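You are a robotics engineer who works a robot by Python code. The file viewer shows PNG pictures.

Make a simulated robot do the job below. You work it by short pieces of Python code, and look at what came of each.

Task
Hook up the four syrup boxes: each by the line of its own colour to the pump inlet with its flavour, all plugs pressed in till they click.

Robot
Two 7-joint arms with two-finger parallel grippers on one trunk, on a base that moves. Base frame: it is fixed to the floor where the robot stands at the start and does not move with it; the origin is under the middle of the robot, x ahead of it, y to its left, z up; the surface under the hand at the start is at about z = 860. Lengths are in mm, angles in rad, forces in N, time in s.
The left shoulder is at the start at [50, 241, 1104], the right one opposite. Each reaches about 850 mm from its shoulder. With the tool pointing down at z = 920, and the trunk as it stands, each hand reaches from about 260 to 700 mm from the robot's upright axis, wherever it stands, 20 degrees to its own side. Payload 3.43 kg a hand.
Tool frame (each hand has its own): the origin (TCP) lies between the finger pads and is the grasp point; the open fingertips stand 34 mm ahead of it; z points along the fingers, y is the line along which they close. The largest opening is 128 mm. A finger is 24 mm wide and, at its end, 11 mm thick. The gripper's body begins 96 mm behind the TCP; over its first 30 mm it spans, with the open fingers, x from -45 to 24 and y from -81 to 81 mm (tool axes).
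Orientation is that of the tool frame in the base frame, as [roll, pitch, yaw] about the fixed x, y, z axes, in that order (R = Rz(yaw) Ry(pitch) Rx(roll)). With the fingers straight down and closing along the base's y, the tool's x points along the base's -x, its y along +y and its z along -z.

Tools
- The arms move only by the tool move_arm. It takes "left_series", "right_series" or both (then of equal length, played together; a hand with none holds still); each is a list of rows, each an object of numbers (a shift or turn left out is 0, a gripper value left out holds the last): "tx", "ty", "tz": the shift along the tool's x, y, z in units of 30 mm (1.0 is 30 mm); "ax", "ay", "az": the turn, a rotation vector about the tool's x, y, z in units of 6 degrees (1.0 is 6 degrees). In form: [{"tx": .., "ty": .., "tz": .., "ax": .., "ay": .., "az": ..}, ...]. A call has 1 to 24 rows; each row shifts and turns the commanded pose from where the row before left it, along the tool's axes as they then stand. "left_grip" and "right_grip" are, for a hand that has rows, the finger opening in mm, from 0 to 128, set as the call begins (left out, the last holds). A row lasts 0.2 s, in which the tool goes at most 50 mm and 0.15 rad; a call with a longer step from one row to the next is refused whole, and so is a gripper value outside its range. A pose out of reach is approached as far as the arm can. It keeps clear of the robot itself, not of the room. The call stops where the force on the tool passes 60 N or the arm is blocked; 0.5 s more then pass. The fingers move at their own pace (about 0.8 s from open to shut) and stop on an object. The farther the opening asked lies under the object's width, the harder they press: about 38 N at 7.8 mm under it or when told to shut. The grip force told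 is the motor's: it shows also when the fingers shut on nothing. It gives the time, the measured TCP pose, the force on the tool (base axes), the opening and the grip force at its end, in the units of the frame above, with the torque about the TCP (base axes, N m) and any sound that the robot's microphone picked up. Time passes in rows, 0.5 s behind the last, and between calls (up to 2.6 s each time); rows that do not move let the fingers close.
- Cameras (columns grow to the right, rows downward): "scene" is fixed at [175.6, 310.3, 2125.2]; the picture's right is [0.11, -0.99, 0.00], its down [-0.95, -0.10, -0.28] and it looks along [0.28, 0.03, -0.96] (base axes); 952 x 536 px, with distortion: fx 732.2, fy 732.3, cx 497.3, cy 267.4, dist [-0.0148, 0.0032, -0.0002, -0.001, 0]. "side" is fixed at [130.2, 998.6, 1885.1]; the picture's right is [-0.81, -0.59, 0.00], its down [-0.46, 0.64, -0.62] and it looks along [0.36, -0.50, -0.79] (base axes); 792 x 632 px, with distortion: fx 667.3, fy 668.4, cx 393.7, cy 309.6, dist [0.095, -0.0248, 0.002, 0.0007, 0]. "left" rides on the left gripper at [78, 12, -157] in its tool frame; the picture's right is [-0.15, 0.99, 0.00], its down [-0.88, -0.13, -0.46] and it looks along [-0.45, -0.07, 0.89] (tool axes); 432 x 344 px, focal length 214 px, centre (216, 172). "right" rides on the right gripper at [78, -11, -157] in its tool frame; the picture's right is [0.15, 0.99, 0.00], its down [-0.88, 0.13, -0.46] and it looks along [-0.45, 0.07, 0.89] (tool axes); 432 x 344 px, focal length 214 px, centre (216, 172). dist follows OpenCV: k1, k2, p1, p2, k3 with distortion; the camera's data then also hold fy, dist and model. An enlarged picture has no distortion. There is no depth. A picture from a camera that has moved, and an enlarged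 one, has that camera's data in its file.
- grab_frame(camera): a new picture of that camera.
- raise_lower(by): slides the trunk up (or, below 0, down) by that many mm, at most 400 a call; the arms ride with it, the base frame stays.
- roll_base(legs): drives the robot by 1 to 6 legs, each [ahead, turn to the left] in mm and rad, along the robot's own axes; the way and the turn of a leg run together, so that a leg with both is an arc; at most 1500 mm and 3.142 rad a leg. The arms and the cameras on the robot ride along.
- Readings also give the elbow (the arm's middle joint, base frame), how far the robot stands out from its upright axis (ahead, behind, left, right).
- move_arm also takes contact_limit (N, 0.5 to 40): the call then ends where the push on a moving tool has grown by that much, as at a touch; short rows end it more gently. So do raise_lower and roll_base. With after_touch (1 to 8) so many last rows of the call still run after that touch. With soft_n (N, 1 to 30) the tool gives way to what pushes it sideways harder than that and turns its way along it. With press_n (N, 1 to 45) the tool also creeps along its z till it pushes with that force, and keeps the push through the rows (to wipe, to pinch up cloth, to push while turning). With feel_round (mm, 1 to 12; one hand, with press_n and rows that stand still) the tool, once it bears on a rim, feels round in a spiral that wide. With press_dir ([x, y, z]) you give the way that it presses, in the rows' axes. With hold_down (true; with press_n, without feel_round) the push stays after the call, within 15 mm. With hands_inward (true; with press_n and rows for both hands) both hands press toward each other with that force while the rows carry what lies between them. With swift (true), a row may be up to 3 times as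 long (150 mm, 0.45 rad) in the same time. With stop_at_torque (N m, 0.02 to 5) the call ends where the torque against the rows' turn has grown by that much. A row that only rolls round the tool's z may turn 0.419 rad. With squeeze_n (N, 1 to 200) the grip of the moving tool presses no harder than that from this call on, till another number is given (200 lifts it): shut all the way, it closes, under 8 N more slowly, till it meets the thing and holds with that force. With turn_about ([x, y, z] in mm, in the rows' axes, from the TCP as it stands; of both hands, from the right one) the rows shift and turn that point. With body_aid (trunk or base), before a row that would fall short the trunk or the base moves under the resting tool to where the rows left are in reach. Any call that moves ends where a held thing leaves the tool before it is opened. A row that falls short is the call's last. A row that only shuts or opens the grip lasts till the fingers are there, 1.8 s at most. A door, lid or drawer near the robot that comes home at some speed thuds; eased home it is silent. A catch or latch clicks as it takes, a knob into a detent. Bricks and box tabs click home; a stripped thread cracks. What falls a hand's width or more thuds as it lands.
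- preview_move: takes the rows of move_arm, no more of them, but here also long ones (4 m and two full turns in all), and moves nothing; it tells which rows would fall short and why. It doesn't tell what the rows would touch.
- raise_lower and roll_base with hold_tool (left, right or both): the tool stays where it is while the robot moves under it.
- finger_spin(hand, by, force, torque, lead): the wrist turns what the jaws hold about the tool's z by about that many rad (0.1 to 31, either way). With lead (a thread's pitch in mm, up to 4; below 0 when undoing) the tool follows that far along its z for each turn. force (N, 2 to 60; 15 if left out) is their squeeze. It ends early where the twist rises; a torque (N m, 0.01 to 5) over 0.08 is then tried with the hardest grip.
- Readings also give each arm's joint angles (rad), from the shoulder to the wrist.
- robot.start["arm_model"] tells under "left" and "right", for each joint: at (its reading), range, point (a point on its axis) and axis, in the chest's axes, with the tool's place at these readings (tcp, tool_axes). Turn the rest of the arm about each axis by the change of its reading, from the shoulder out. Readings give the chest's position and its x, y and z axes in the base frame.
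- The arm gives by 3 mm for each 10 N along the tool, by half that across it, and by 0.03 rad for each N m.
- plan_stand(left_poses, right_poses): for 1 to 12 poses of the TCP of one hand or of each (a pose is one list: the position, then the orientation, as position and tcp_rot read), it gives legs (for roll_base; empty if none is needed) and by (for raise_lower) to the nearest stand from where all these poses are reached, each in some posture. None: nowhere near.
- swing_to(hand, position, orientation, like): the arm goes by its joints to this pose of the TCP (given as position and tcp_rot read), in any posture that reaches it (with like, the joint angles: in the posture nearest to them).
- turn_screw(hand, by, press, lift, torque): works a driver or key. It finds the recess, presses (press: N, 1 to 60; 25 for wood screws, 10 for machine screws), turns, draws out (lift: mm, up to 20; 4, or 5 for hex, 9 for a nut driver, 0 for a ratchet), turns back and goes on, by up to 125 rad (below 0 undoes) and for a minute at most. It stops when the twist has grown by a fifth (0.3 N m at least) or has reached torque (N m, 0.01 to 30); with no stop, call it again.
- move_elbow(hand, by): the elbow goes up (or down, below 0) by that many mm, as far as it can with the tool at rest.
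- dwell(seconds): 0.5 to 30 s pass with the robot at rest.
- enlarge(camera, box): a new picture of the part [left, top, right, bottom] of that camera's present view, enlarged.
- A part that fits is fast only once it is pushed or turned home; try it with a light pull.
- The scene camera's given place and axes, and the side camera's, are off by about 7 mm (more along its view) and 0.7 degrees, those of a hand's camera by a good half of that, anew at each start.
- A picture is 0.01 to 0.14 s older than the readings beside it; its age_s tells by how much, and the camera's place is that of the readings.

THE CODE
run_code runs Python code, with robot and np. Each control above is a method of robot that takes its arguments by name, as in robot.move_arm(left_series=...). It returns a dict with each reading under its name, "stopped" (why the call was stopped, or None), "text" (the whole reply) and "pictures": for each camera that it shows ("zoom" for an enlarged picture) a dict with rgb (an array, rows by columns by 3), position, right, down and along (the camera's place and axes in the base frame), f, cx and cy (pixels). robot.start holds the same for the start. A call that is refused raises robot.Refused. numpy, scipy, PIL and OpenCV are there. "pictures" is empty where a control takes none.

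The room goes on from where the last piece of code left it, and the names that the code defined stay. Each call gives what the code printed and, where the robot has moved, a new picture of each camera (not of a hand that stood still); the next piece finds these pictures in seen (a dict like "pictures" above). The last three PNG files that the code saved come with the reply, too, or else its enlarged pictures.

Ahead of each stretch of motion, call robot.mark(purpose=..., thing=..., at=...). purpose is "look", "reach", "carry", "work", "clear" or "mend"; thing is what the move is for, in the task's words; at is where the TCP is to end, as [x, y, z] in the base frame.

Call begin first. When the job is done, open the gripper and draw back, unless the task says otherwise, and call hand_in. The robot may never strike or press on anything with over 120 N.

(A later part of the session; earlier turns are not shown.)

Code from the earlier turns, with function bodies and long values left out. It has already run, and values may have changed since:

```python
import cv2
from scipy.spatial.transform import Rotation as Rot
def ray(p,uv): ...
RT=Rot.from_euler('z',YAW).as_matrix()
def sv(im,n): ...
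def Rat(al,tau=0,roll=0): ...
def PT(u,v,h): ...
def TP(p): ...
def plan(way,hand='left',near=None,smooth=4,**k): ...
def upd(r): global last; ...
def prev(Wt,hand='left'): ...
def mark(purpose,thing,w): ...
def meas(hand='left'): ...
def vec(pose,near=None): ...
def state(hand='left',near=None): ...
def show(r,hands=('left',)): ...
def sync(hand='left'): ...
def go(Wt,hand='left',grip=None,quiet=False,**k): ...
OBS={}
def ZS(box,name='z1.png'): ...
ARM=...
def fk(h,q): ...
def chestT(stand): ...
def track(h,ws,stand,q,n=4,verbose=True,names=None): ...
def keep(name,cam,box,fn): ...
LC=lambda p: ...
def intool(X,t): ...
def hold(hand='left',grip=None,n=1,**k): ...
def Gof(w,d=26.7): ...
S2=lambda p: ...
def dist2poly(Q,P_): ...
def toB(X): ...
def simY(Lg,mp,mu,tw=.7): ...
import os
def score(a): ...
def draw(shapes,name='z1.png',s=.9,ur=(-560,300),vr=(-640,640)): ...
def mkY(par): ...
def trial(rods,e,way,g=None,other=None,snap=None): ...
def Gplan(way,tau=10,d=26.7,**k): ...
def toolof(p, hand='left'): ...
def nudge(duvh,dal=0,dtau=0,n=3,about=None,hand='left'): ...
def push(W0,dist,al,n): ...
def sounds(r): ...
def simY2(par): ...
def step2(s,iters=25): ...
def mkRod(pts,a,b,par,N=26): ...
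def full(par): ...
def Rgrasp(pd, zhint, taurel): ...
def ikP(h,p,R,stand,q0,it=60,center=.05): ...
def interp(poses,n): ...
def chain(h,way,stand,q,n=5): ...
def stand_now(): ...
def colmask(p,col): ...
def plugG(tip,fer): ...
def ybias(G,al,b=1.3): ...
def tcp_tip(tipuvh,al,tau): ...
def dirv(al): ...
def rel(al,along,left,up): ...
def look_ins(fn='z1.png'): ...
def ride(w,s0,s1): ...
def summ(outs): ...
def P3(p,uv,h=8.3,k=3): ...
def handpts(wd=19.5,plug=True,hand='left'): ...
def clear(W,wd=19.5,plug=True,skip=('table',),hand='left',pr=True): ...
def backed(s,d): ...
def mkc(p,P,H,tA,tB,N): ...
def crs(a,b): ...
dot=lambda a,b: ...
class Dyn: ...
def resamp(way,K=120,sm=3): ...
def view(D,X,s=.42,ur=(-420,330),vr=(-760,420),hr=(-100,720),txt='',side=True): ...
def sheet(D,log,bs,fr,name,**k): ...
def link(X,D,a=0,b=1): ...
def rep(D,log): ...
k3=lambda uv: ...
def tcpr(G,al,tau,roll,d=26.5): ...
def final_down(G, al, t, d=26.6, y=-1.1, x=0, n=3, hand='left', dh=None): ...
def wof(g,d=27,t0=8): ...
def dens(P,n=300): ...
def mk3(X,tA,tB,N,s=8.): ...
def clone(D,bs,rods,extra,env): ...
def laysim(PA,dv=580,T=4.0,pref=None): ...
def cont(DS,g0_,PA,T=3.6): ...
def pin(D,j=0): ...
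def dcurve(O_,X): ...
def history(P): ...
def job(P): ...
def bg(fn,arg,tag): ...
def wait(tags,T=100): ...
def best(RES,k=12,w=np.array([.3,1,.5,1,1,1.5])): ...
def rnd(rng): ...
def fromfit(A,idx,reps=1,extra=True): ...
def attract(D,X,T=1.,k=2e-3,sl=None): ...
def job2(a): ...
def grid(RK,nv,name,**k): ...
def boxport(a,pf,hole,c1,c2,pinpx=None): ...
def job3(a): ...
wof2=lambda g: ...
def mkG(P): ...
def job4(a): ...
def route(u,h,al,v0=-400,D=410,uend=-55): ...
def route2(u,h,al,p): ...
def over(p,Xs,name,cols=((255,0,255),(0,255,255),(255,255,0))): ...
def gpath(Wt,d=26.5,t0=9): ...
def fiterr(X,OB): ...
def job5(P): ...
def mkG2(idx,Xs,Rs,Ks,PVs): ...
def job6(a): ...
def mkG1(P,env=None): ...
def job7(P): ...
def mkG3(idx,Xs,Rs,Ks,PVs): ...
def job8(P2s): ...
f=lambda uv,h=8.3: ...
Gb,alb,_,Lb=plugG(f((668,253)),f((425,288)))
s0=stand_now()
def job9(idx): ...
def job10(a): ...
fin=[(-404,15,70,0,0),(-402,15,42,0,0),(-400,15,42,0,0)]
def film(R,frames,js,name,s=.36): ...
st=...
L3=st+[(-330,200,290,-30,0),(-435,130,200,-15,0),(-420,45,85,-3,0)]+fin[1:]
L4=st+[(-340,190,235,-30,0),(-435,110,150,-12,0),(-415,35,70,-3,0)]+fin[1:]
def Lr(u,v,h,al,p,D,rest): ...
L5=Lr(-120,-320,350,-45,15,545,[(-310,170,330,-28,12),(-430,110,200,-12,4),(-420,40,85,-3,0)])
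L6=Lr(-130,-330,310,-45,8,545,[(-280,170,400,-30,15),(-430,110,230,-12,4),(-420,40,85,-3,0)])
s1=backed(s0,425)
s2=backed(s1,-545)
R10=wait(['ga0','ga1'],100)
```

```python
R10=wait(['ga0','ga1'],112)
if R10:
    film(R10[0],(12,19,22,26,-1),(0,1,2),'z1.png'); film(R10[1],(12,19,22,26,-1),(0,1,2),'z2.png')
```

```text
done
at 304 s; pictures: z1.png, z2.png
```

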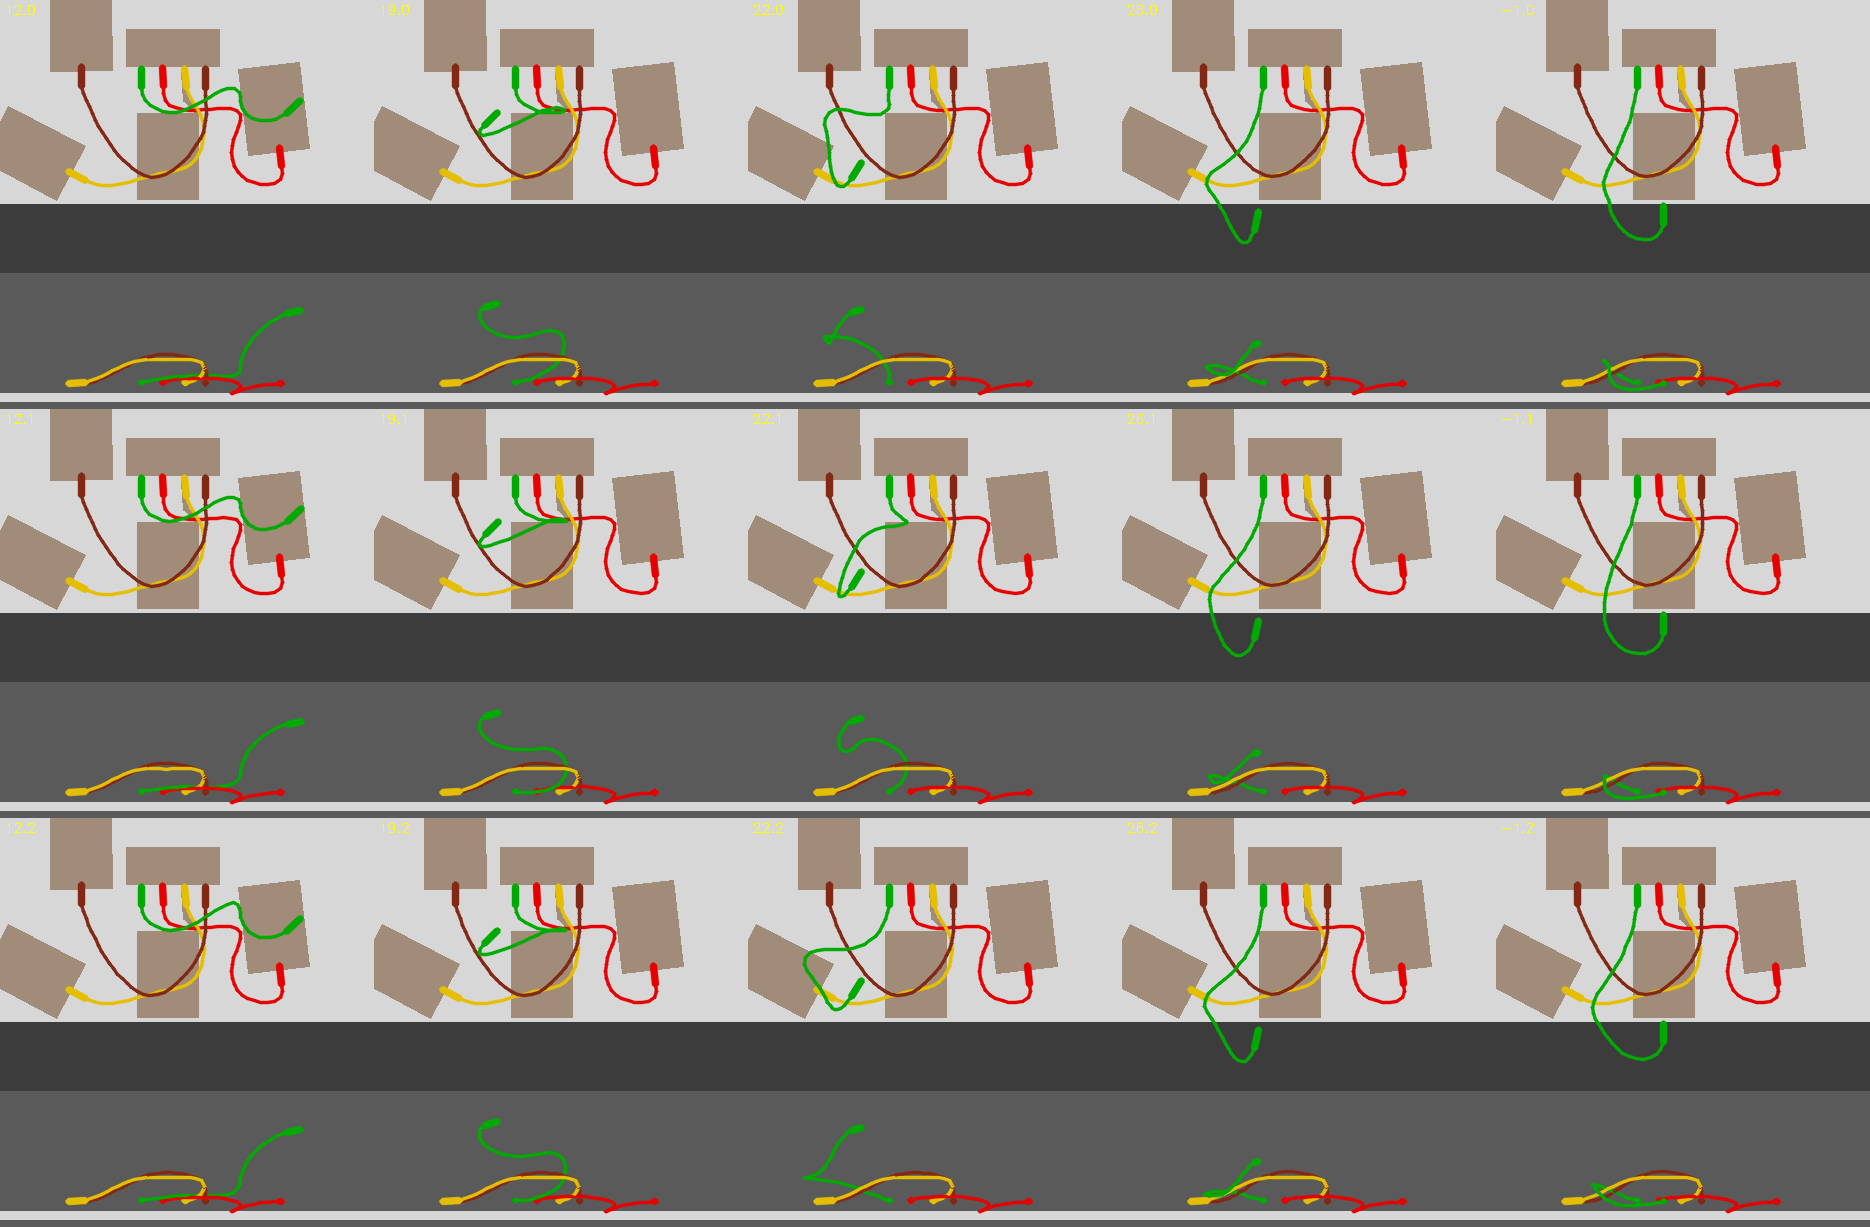

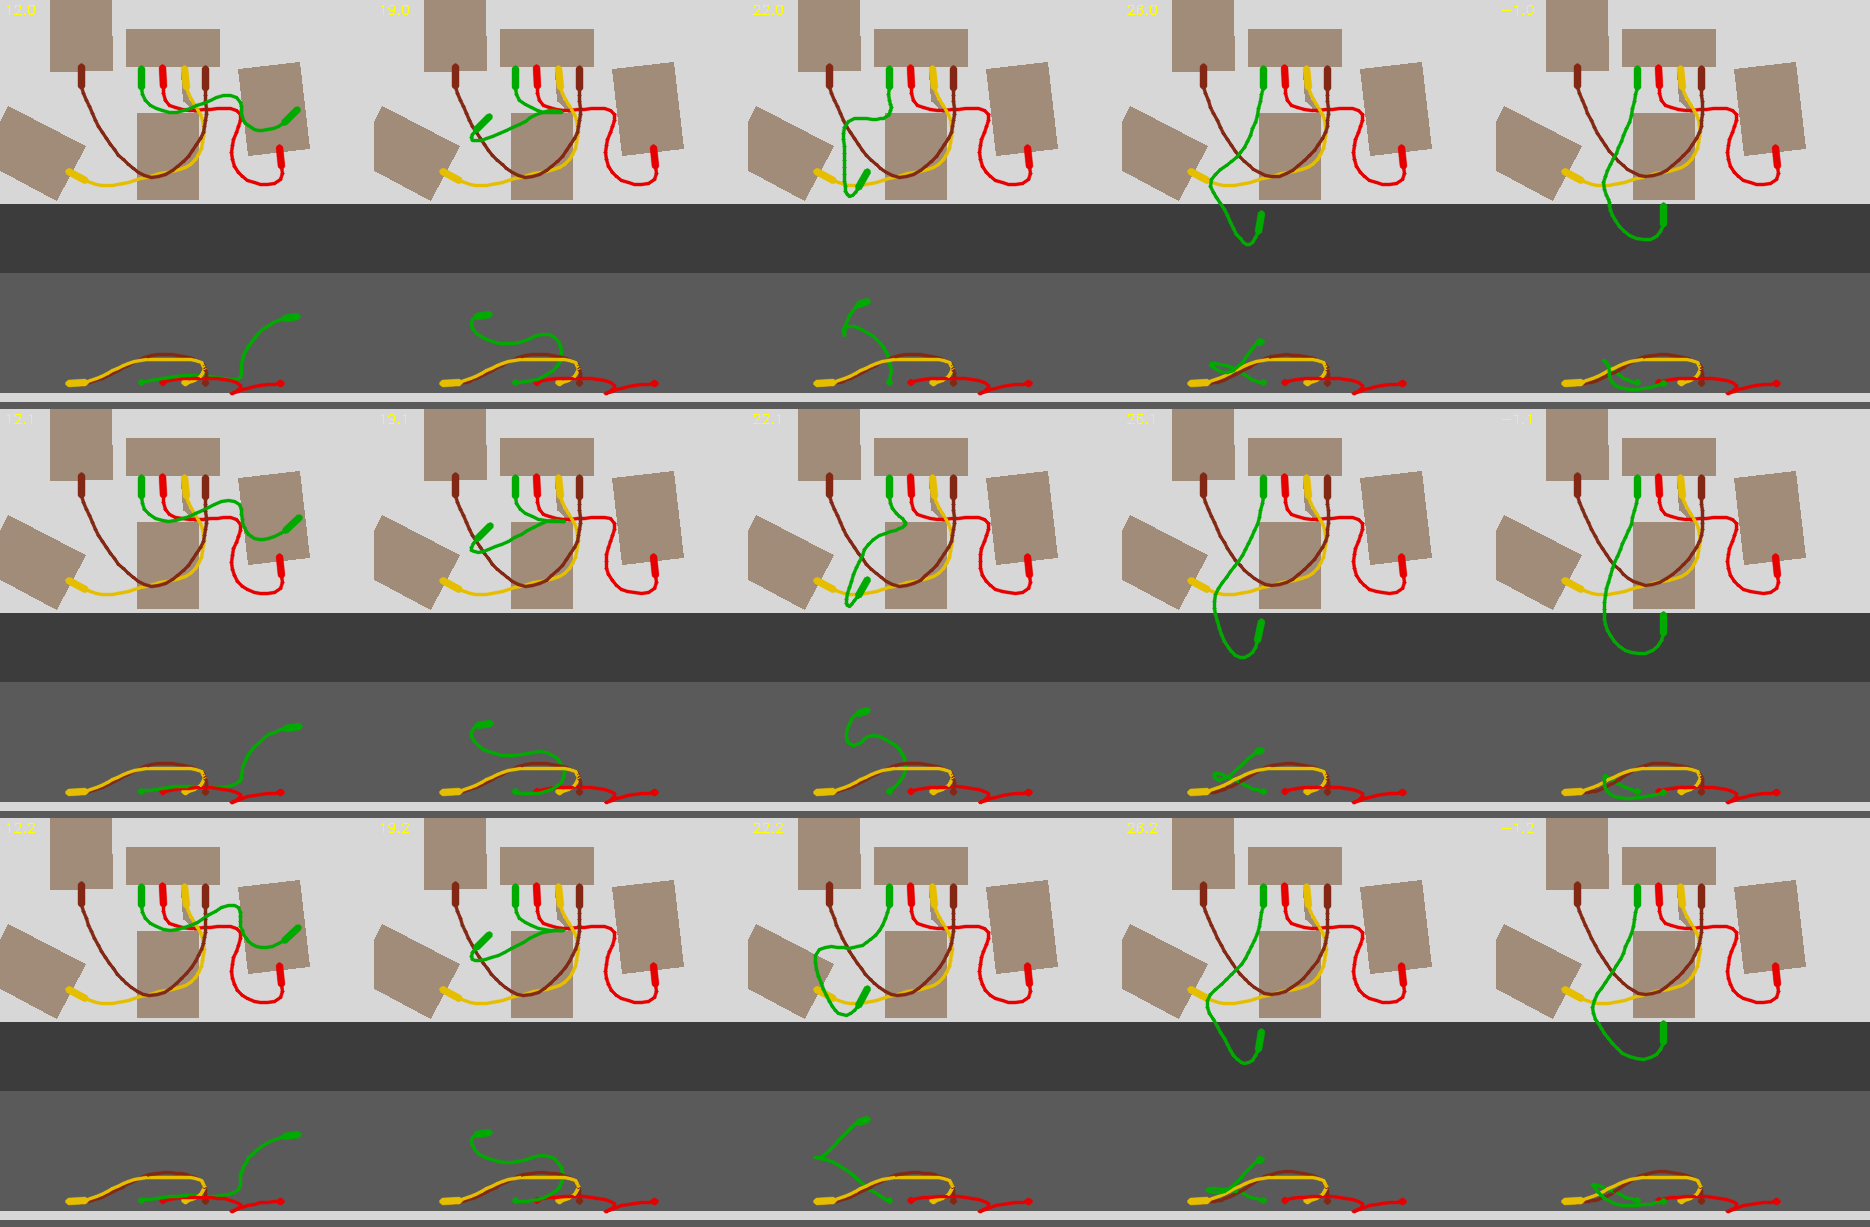

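```python
from scipy.optimize import minimize
def best_al(stand,tau,roll,G=Gb,d=29,q0=(0.6,1.61,-0.9,1.39,-1.5,1.13,-2.95),mg=0.02):
    c,Rc_=chestT(stand); m=ARM['left']
    def con(x):
        w=tcpr(G,x[7],tau,roll,d); p,R,J,P=fk('left',x[:7]); pd=Rc_.T@(PT(*w[:3])-c); Rd=Rc_.T@Rat(*w[3:])
        return np.r_[(pd-p)/300,Rot.from_matrix(Rd@R.T).as_rotvec()]
    f_=lambda y:con(np.r_[y[:7],np.degrees(y[7])])
    r_=minimize(lambda y:y[7],np.r_[q0,-1.15],constraints={'type':'eq','fun':f_},bounds=list(zip(m['lo']+mg,m['hi']-mg))+[(-2,-.5)],method='SLSQP',options={'maxiter':200})
    return round(np.degrees(r_.x[7]),1),np.round(r_.x[:7],2).tolist(),r_.success
print('z for roll +10',RT.T@Rat(-87,9,10)[:,2])
for roll in(0,6,10,14,-10):
    for D_ in(380,420,460):
        print(roll,D_,best_al(backed(s0,D_),9,roll))
```

```text
z for roll +10 [ 0.2 -0.1 -1. ]
0 380 (np.float64(-67.4), [1.2, 1.47, -1.4, 1.25, -1.57, 1.22, -2.98], True)
0 420 (np.float64(-68.1), [2.01, 1.6, -2.23, 1.4, -1.57, 1.19, -2.98], True)
0 460 (np.float64(-67.9), [1.49, 1.72, -1.74, 1.52, -1.57, 1.17, -2.98], True)
6 380 (np.float64(-73.3), [1.97, 1.44, -2.29, 1.33, -1.57, 1.13, -2.98], True)
6 420 (np.float64(-74.3), [-0.04, 1.66, -0.32, 1.47, -1.57, 1.09, -2.98], True)
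6 460 (np.float64(-74.3), [0.67, 1.75, -1.07, 1.59, -1.57, 1.04, -2.98], True)
10 380 (np.float64(-77.8), [2.18, 1.41, -2.55, 1.39, -1.61, 1.09, -2.98], True)
10 420 (np.float64(-79.1), [-0.19, 1.75, -0.27, 1.53, -1.57, 0.99, -2.98], True)
10 460 (np.float64(-79.4), [0.28, 1.81, -0.79, 1.65, -1.57, 0.93, -2.98], True)
14 380 (np.float64(-82.5), [2.18, 1.42, -2.55, 1.45, -1.72, 1.09, -2.98], True)
14 420 (np.float64(-84.7), [-0.27, 1.86, -0.3, 1.59, -1.57, 0.86, -2.98], True)
14 460 (np.float64(-85.5), [0.01, 1.92, -0.66, 1.71, -1.57, 0.77, -2.98], True)
-10 380 (np.float64(-59.0), [0.34, 1.39, -0.36, 1.16, -1.57, 1.31, -2.98], True)
-10 420 (np.float64(-59.1), [2.38, 1.66, -2.55, 1.3, -1.44, 1.2, -2.98], True)
-10 460 (np.float64(-59.0), [2.25, 1.83, -2.29, 1.42, -1.57, 1.3, -2.98], True)
at 304 s; pictures: none, as the robot has not moved
```

```python
w0=state(near=0)
W=plan([w0+[0,0,60,0,0,0],w0+[0,-3,135,-8,-2,0],[-5,15,232,-52,7,7]],near=0,step=36,astep=7)
t_=prev(W); print(len(W),t_); c_=clear(W,wd=33,plug=False)
if t_.startswith('every'):
    mark('clear','green plug in the LIME inlet',W[-1])
    r=hold(grip=33); r=go(W); print(sounds(r))
```

```text
13 every row is in reach
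{'pump': (22, 2.25, (-11, 27, 34)), 'knobs': (42, 4.5, (-11, 27, 34))}
left meas [-24.9  88.2  70.    0.1  13.5  -0.1] aim [-27.7  88.5  70.5  -0.   13.7   0. ] F [-0.4 -0.2  0.1] T [-0.04, 0.02, -0.02] w 33.5 gf 0.0 q [1.6, 1.97, -1.73, 1.96, -1.87, 1.44, -1.57]
t 305.9 stopped None {'left_mean force': [0.61, 0.23, 0.04], 'right_mean force': [0.04, -0.17, 0.1]} base [-128.0, 539.0, -1.341] chest [-126.1, 535.8, 1203.9]
left meas [ -5.2  14.7 230.2 -52.    6.7   7.1] aim [ -5.   15.  232.  -52.    7.1   7. ] F [1.5 0.4 0.3] T [-0.06, -0.04, -0.03] w 33.5 gf 0.1 q [1.6, 1.66, -1.21, 1.6, -1.74, 1.93, -2.64]
t 308.9 stopped None {} base [-128.0, 539.0, -1.341] chest [-126.0, 536.0, 1204.0]
[]
at 309 s; pictures: scene, left, side
```

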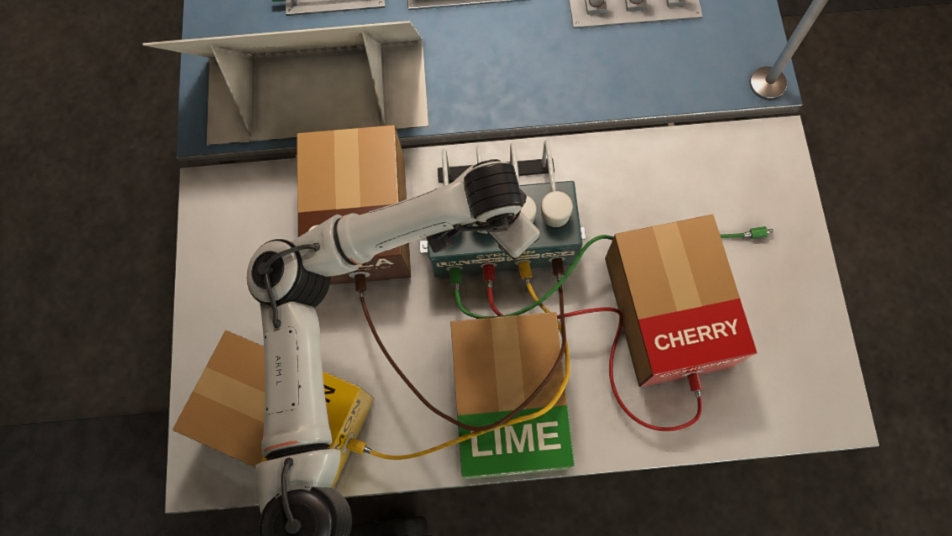

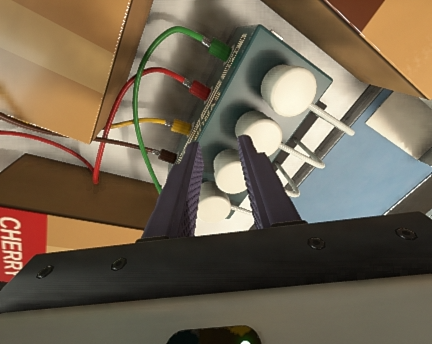

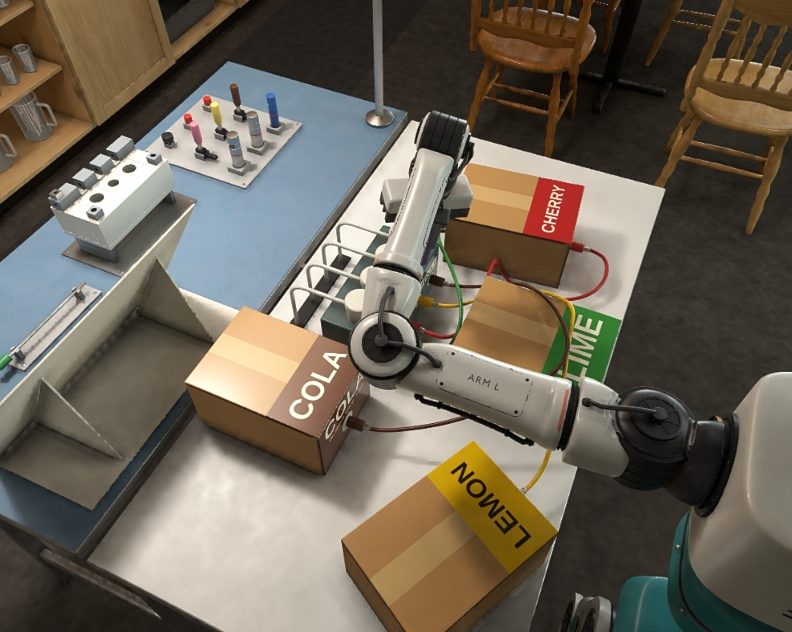

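```python
mark('reach','second green plug',tcpr(Gb,-82,6,12,29.5))
r=upd(robot.roll_base(legs=[[445,0]])); sync('left'); sync('right'); show(r); print(stand_now(),sounds(r))
for al_,ro_ in((-79,10),(-81,12),(-83,12),(-83,14),(-85,14),(-86.5,16)):
    wg=tcpr(Gb,al_,6,ro_,29.5)
    W=plan([wg+[0,0,110,6,0,0],wg+[0,0,40,0,0,0],wg],near=-60,step=30); print(al_,ro_,len(W),prev(W)[:230])
clear(W,wd=28,plug=False)
```

```text
left meas [   5.8 -437.9  231.3  -52.     6.6    7.1] aim [   5.8 -437.9  231.3  -52.     6.6    7.1] F [-0.4  0.7 -0.1] T [-0.01, -0.02, 0.01] w 33.5 gf 0.0 q [1.6, 1.66, -1.21, 1.6, -1.74, 1.93, -2.64]
t 311.7 stopped None {} base [-23.2, 97.2, -1.343] chest [-22.8, 98.2, 1203.0]
(-629, -131, np.float64(-88.6), 1203) []
-79 10 10 every row is in reach
-81 12 10 every row is in reach
-83 12 10 left hand would fall short: row 6, 7 (row 6: joint 7 at its end (1 is at the shoulder); short by 6.0 mm and 0.017 rad; another posture of the arm reaches the last pose; with body_aid the robot looks for a place from which the rows
-83 14 10 every row is in reach
-85 14 11 left hand would fall short: row 8 (row 8: joint 7 at its end (1 is at the shoulder); short by 13.0 mm and 0.017 rad; another posture of the arm reaches the last pose; with body_aid the robot looks for a place from which the rows a
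-86.5 16 11 every row is in reach
{'cherry': (23, 10.0, (105, -13, -135))}
at 312 s; pictures: scene, right, left, side
```

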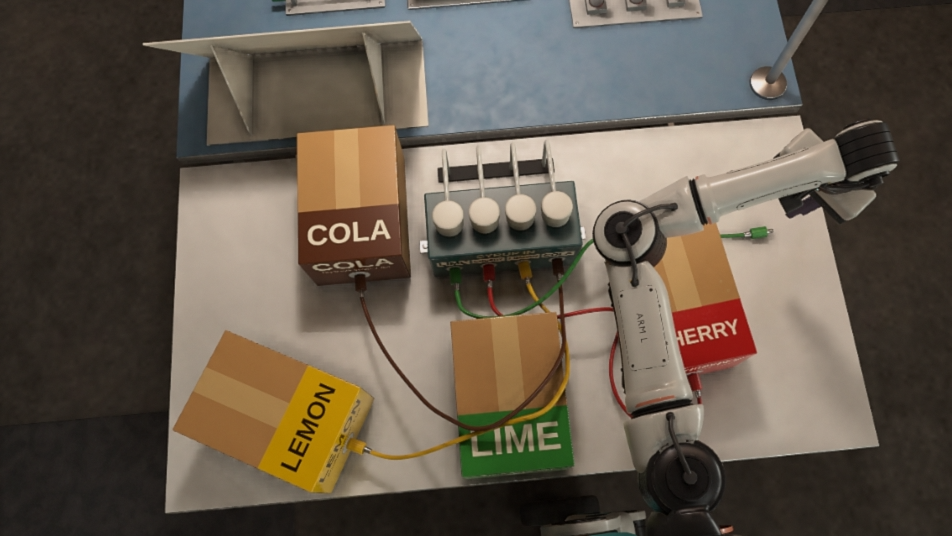

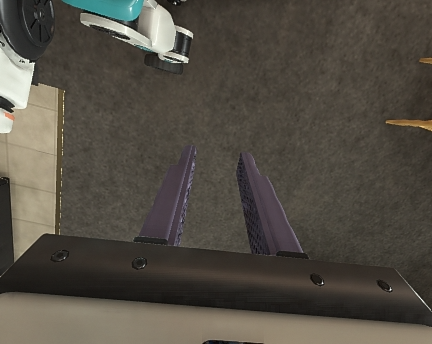

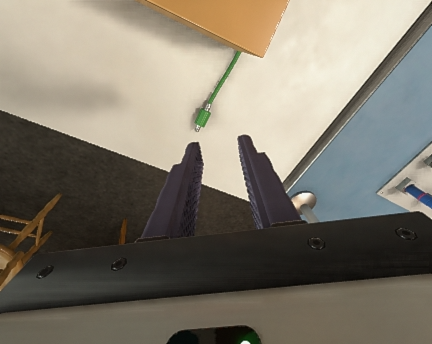

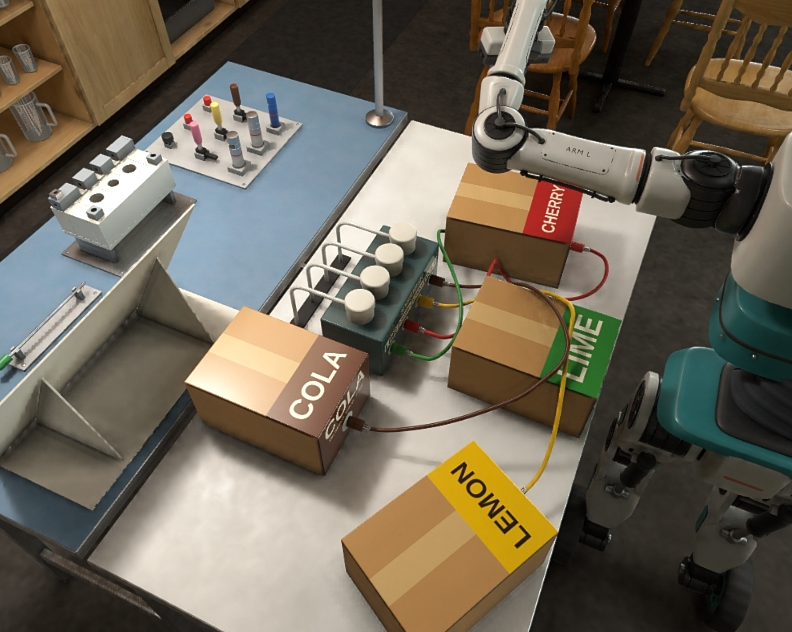

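```python
wg=tcpr(Gb,-81.3,6,12,29.5)
W=plan([wg+[-3,3,115,7,0,-1],wg+[0,0,55,0.5,0,0],wg+[0,0,32,0,0,0]],near=-60,step=30); t_=prev(W); print(len(W),t_); clear(W,wd=28,plug=False)
if t_.startswith('every'):
    r=go(W,grip=27)
    p=keep('gb','left',[175,95,265,167],'z1.png'); print(vec(toolof(p))); sv(cv2.resize(p['rgb'],None,fx=3,fy=3,interpolation=cv2.INTER_CUBIC),'z1.png')
```

```text
9 every row is in reach
{}
left meas [  18.2 -463.5   68.5  -81.1    6.2   12.3] aim [  19.2 -463.4   69.   -81.3    6.1   12. ] F [0.8 0.9 0.1] T [0.01, 0.01, -0.01] w 27.4 gf 0.1 q [0.22, 1.82, -0.61, 1.63, -1.58, 1.09, -3.0]
t 314.9 stopped None {} base [-23.1, 96.7, -1.343] chest [-23.8, 96.5, 1202.7]
[  18.6 -464.6   66.5  -81.     6.2   12.5]
at 315 s; pictures: scene, left, side, z1.png
```

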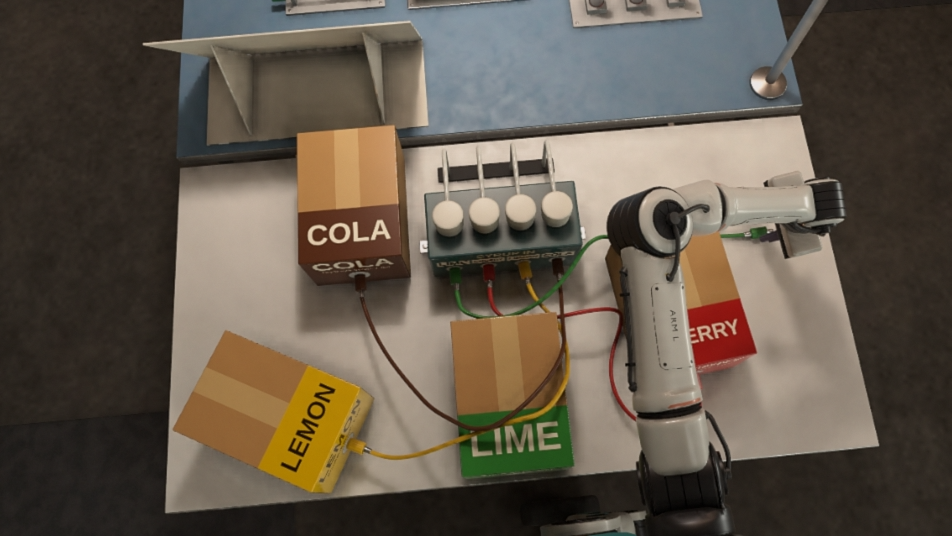

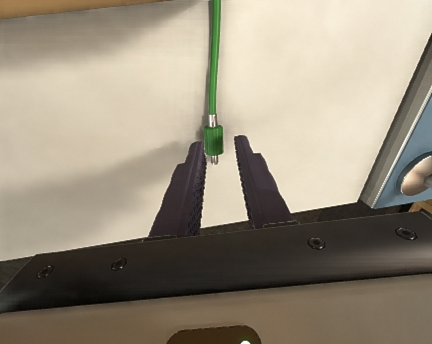

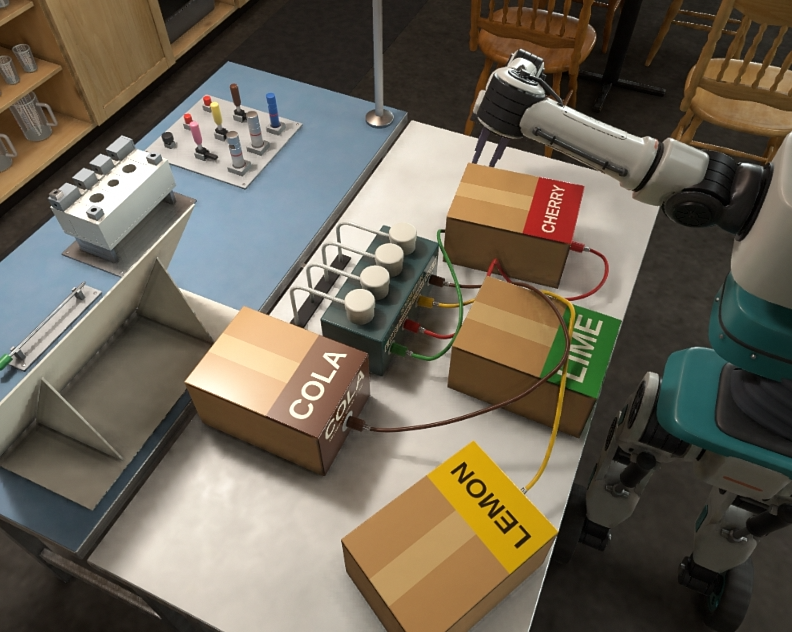

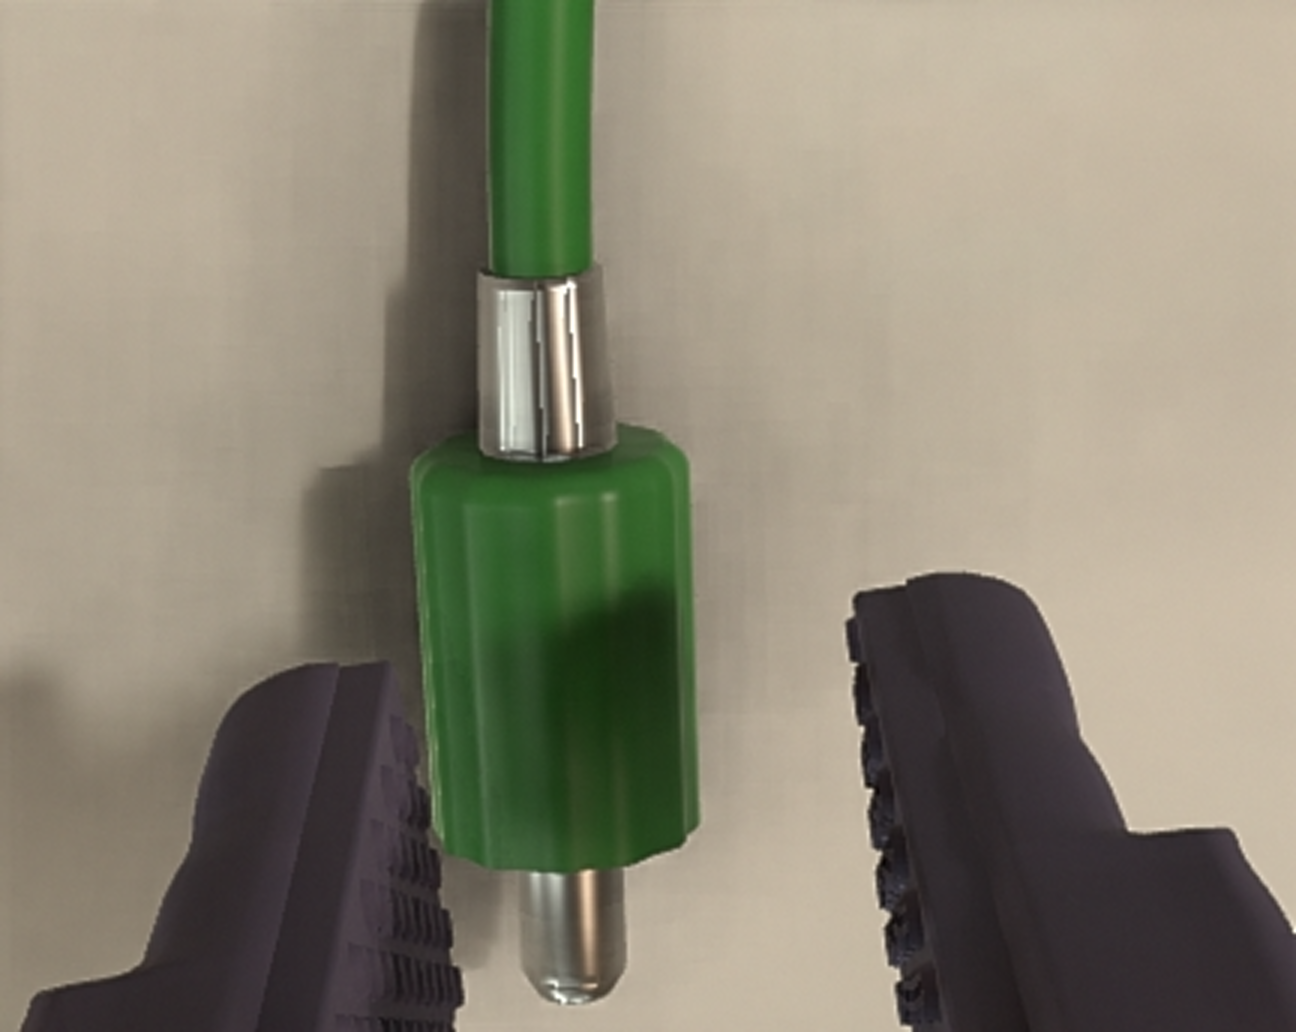

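```python
G1,a1,pt1,L1=plugG(P3(p,(574,996)),P3(p,(540,264))); print(G1,a1,L1)
zs=ZS([735,215,785,250],'z2.png')
Wd=final_down(G1,-81.3,toolof(p),d=29.2,n=5); print(np.round(Wd,1)); print(prev(Wd))
```

```text
[  25.  -464.7    8.3] -87.69044239540972 56.59894170013617
shift [  0.7   2.2 -29.6  -0.3   0.    0. ]
[[  19.3 -462.9   63.1  -81.4    6.1   12. ]
 [  19.5 -462.5   57.2  -81.4    6.1   12. ]
 [  19.6 -462.    51.3  -81.5    6.1   12. ]
 [  19.8 -461.6   45.3  -81.5    6.1   12. ]
 [  19.9 -461.1   39.4  -81.6    6.1   12. ]]
every row is in reach
at 315 s; pictures: scene, side, z2.png
```

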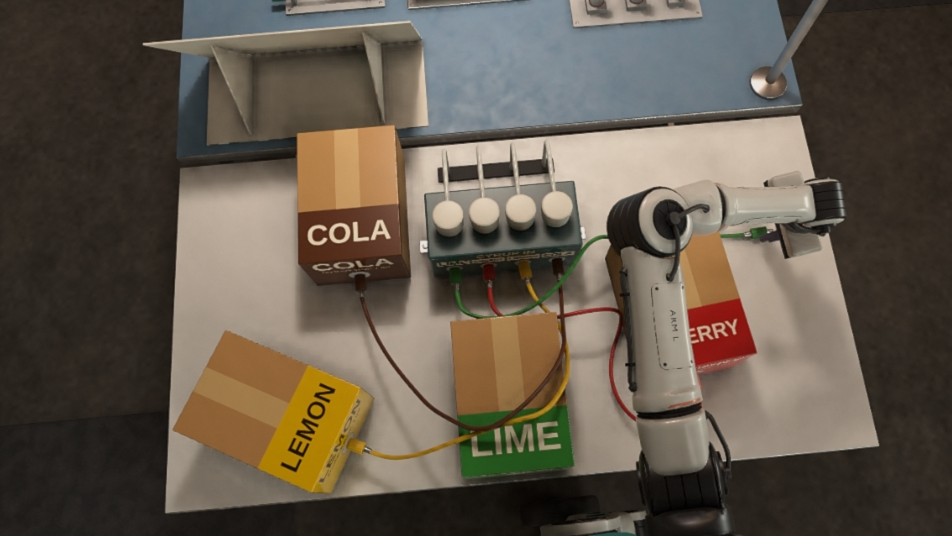

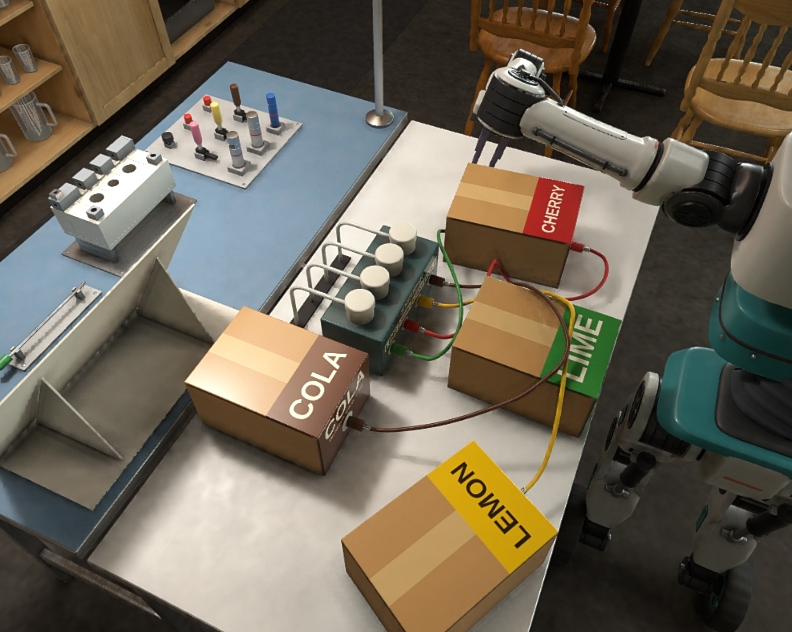

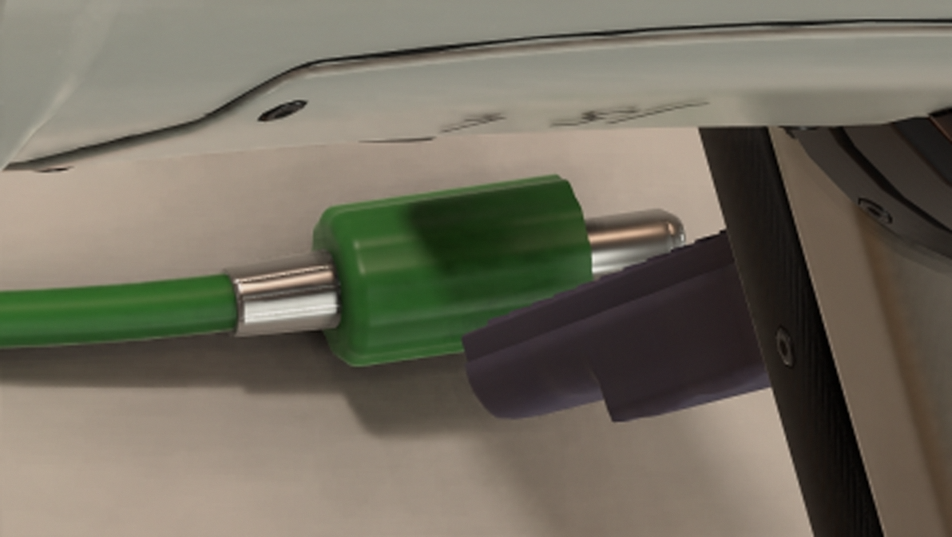

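```python
G1,a1,pt1,L1=plugG(P3(p,(574,996),12.6),P3(p,(540,264),7.2)); print(G1,a1,pt1,L1)
tp=toolof(p); wm=vec(tp); s_=state(near=-81); bias=s_-wm; print('aim-meas',np.round(bias,1))
def lowest(w,wd):
    P=np.array([(x,s*y,34) for x in(-11,11) for s in(1,-1) for y in(wd/2,wd/2+8)]); return TP(PT(*w[:3])+P@Rat(*w[3:]).T)[:,2].min()
for al_,ta_,ro_ in((-81.5,12.5,12),(-82.5,12.5,12.5),(-83.5,12.5,13)):
    R_=Rat(al_,ta_,ro_); tgt=np.r_[TP(PT(*G1)-R_@np.array([-0.5,-1.1,29.0])),al_,ta_,ro_]
    aim=tgt+np.r_[bias[:2],1.2,0,0,0]
    Wd=np.array([s_+(aim-s_)*np.array([min(1,t*1.5)]*2+[t]+[min(1,t*1.5)]*3) for t in np.linspace(0,1,7)[1:]])
    print(np.round(tgt,1),'lowest',round(lowest(tgt,27),1),prev(Wd)[:150]); clear(Wd,wd=27,plug=False)
```

```text
[  24.7 -463.6    9.7] -88.847674708319 5.7368857030853855 54.02143409872201
aim-meas [ 0.5  1.2  2.5 -0.3 -0.  -0.5]
[  18.9 -457.6   37.5  -81.5   12.5   12. ] lowest -1.8 every row is in reach
{'cherry': (15, 5.0, (105, -13, -135))}
[  18.8 -457.6   37.5  -82.5   12.5   12.5] lowest -1.9 every row is in reach
{'cherry': (14, 5.0, (105, -13, -135))}
[  18.7 -457.5   37.4  -83.5   12.5   13. ] lowest -2.1 every row is in reach
{'cherry': (14, 5.0, (105, -13, -135))}
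at 315 s; pictures: scene, side
```

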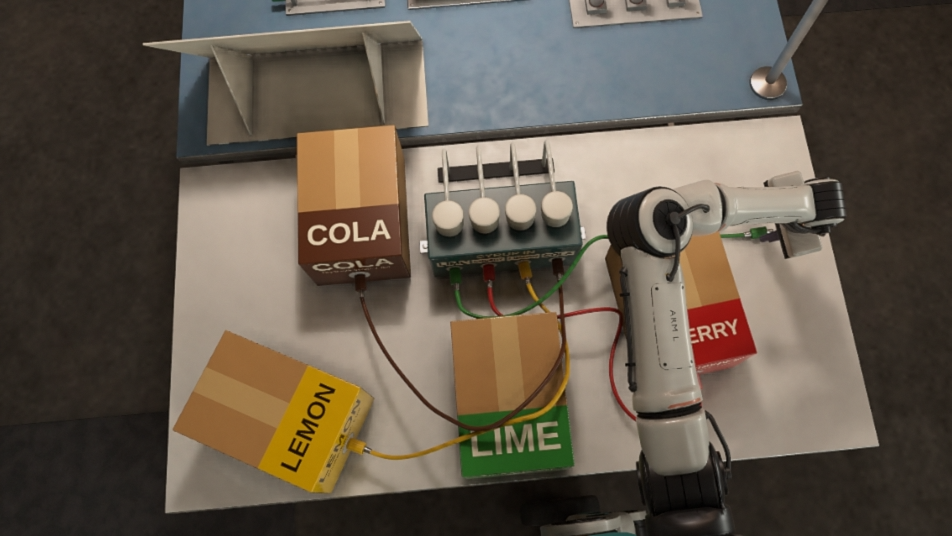

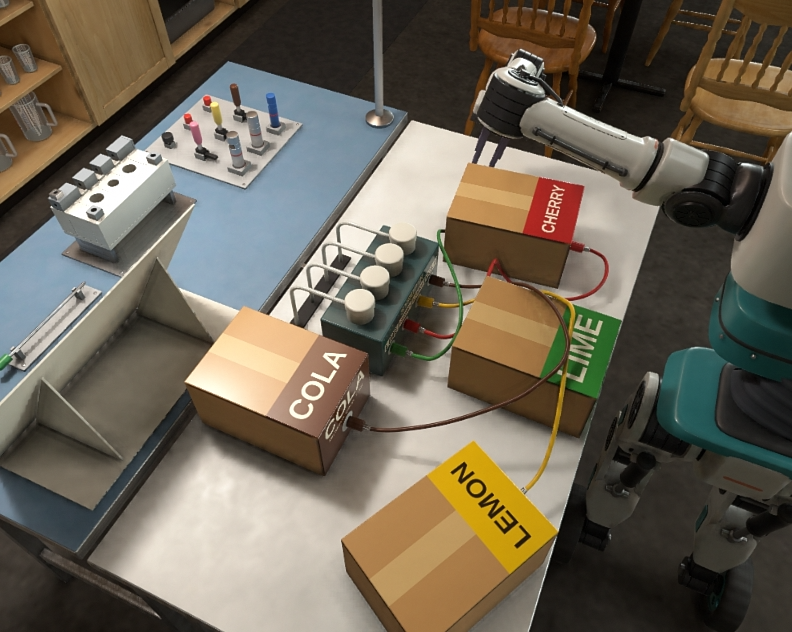

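```python
r=go(Wd,contact_limit=5)
print(vec(meas('left')))
if vec(meas('left'))[2]<40.5:
    r=hold(grip=0)
g=keep('gbg','left',[160,110,280,205],'z1.png'); print(vec(toolof(g))); sv(cv2.resize(g['rgb'],None,fx=3,fy=3,interpolation=cv2.INTER_CUBIC),'z1.png')
```

```text
left meas [  19.3 -456.6   39.2  -83.6   12.9   13. ] aim [  19.2 -456.3   38.6  -83.5   12.8   13. ] F [0.5 0.4 0.4] T [0.03, 0.0, -0.02] w 27.3 gf 0.0 q [0.25, 1.89, -0.83, 1.72, -1.61, 0.78, -2.99]
t 316.9 stopped None {} base [-23.1, 96.7, -1.343] chest [-23.8, 96.6, 1202.7]
[  19.3 -456.6   39.2  -83.6   12.9   13. ]
left meas [  17.2 -456.9   38.8  -83.7   12.9   13. ] aim [  19.2 -456.3   38.6  -83.5   12.8   13. ] F [ 0.3 -0.3  1.5] T [-0.03, -0.04, -0.02] w 17.6 gf 38.0 q [0.25, 1.89, -0.83, 1.72, -1.61, 0.78, -2.98]
t 317.7 stopped None {'left_mean force': [1.03, 0.8, 1.62], 'right_mean force': [0.32, -0.09, -0.08]} base [-23.1, 96.7, -1.343] chest [-24.0, 96.6, 1202.7]
[  16.1 -458.4   38.4  -83.6   13.    13.1]
at 318 s; pictures: scene, left, side, z1.png
```

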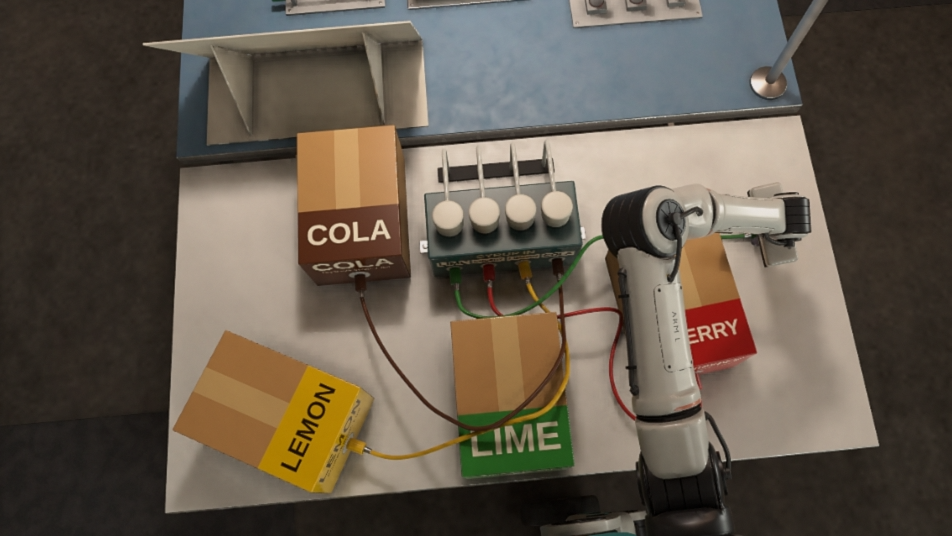

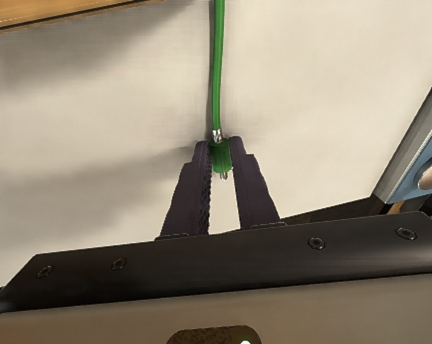

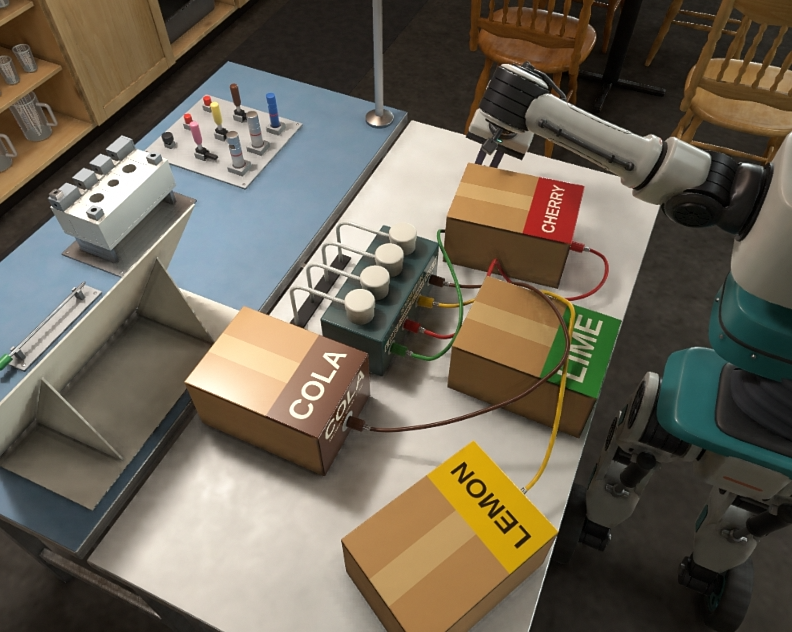

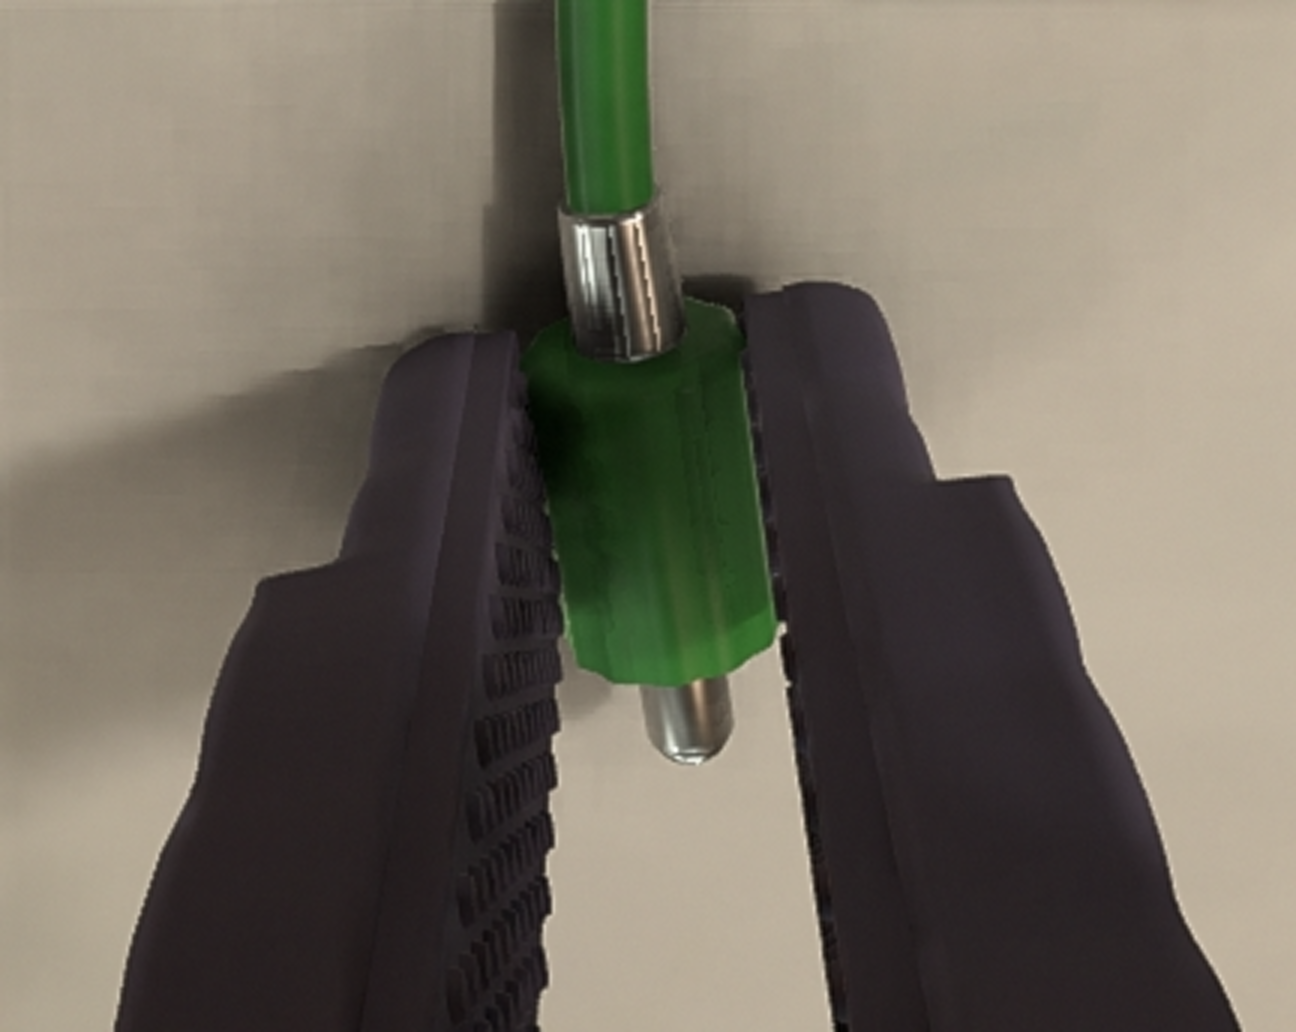

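```python
def fitplug(g,tip,fer,d,L=54.):
    t=toolof(g); o1,d1=ray(LC(g),k3(tip)); o2,d2=ray(LC(g),k3(fer)); o=intool(o1,t); d1=t[1].T@d1; d2=t[1].T@d2
    from scipy.optimize import fsolve
    f_=lambda s:[np.linalg.norm(d1*s[0]-d2*s[1])-L,(o+(d1*s[0]*.463+d2*s[1]*.537))[2]-d]
    s=fsolve(f_,[215,190]); A=o+d1*s[0]; B=o+d2*s[1]; ax=(A-B)/L
    return np.round(A,1),round(np.degrees(np.arctan2(ax[2],-ax[0])),1),round(np.degrees(np.arcsin(ax[1])),1)
print('Ga',fitplug(OBS['gag'],(693,736),(607,217),25.6))
for d_ in(28,29.5,31): print('Gb',d_,fitplug(g,(694,756),(609,197),d_))
def wr(g_,t0=5,roll=0,d=29.5): return tcpr(g_[:3],g_[3],g_[4]+t0,roll,d)
way=[wr((22,-460,70,-80,7),roll=12.5),wr((12,-425,190,-66,8),roll=7),wr((-120,-330,350,-45,17),roll=0)]
W=plan(way,near=-80,step=30); t_=prev(W); print(len(W),t_); c_=clear(W,wd=17.6)
```

```text
Ga (array([-27.6,  -0.7,  32.2]), np.float64(13.1), np.float64(-0.1))
Gb 28 (array([-28.8,  -0.8,  30.7]), np.float64(5.4), np.float64(-0.4))
Gb 29.5 (array([-29.4,  -0.9,  31.8]), np.float64(4.5), np.float64(-0.3))
Gb 31 (array([-30. ,  -0.9,  32.8]), np.float64(3.6), np.float64(-0.3))
17 every row is in reach
{'cherry': (19, 0.0, (105, -13, -135))}
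at 318 s; pictures: scene, side
```

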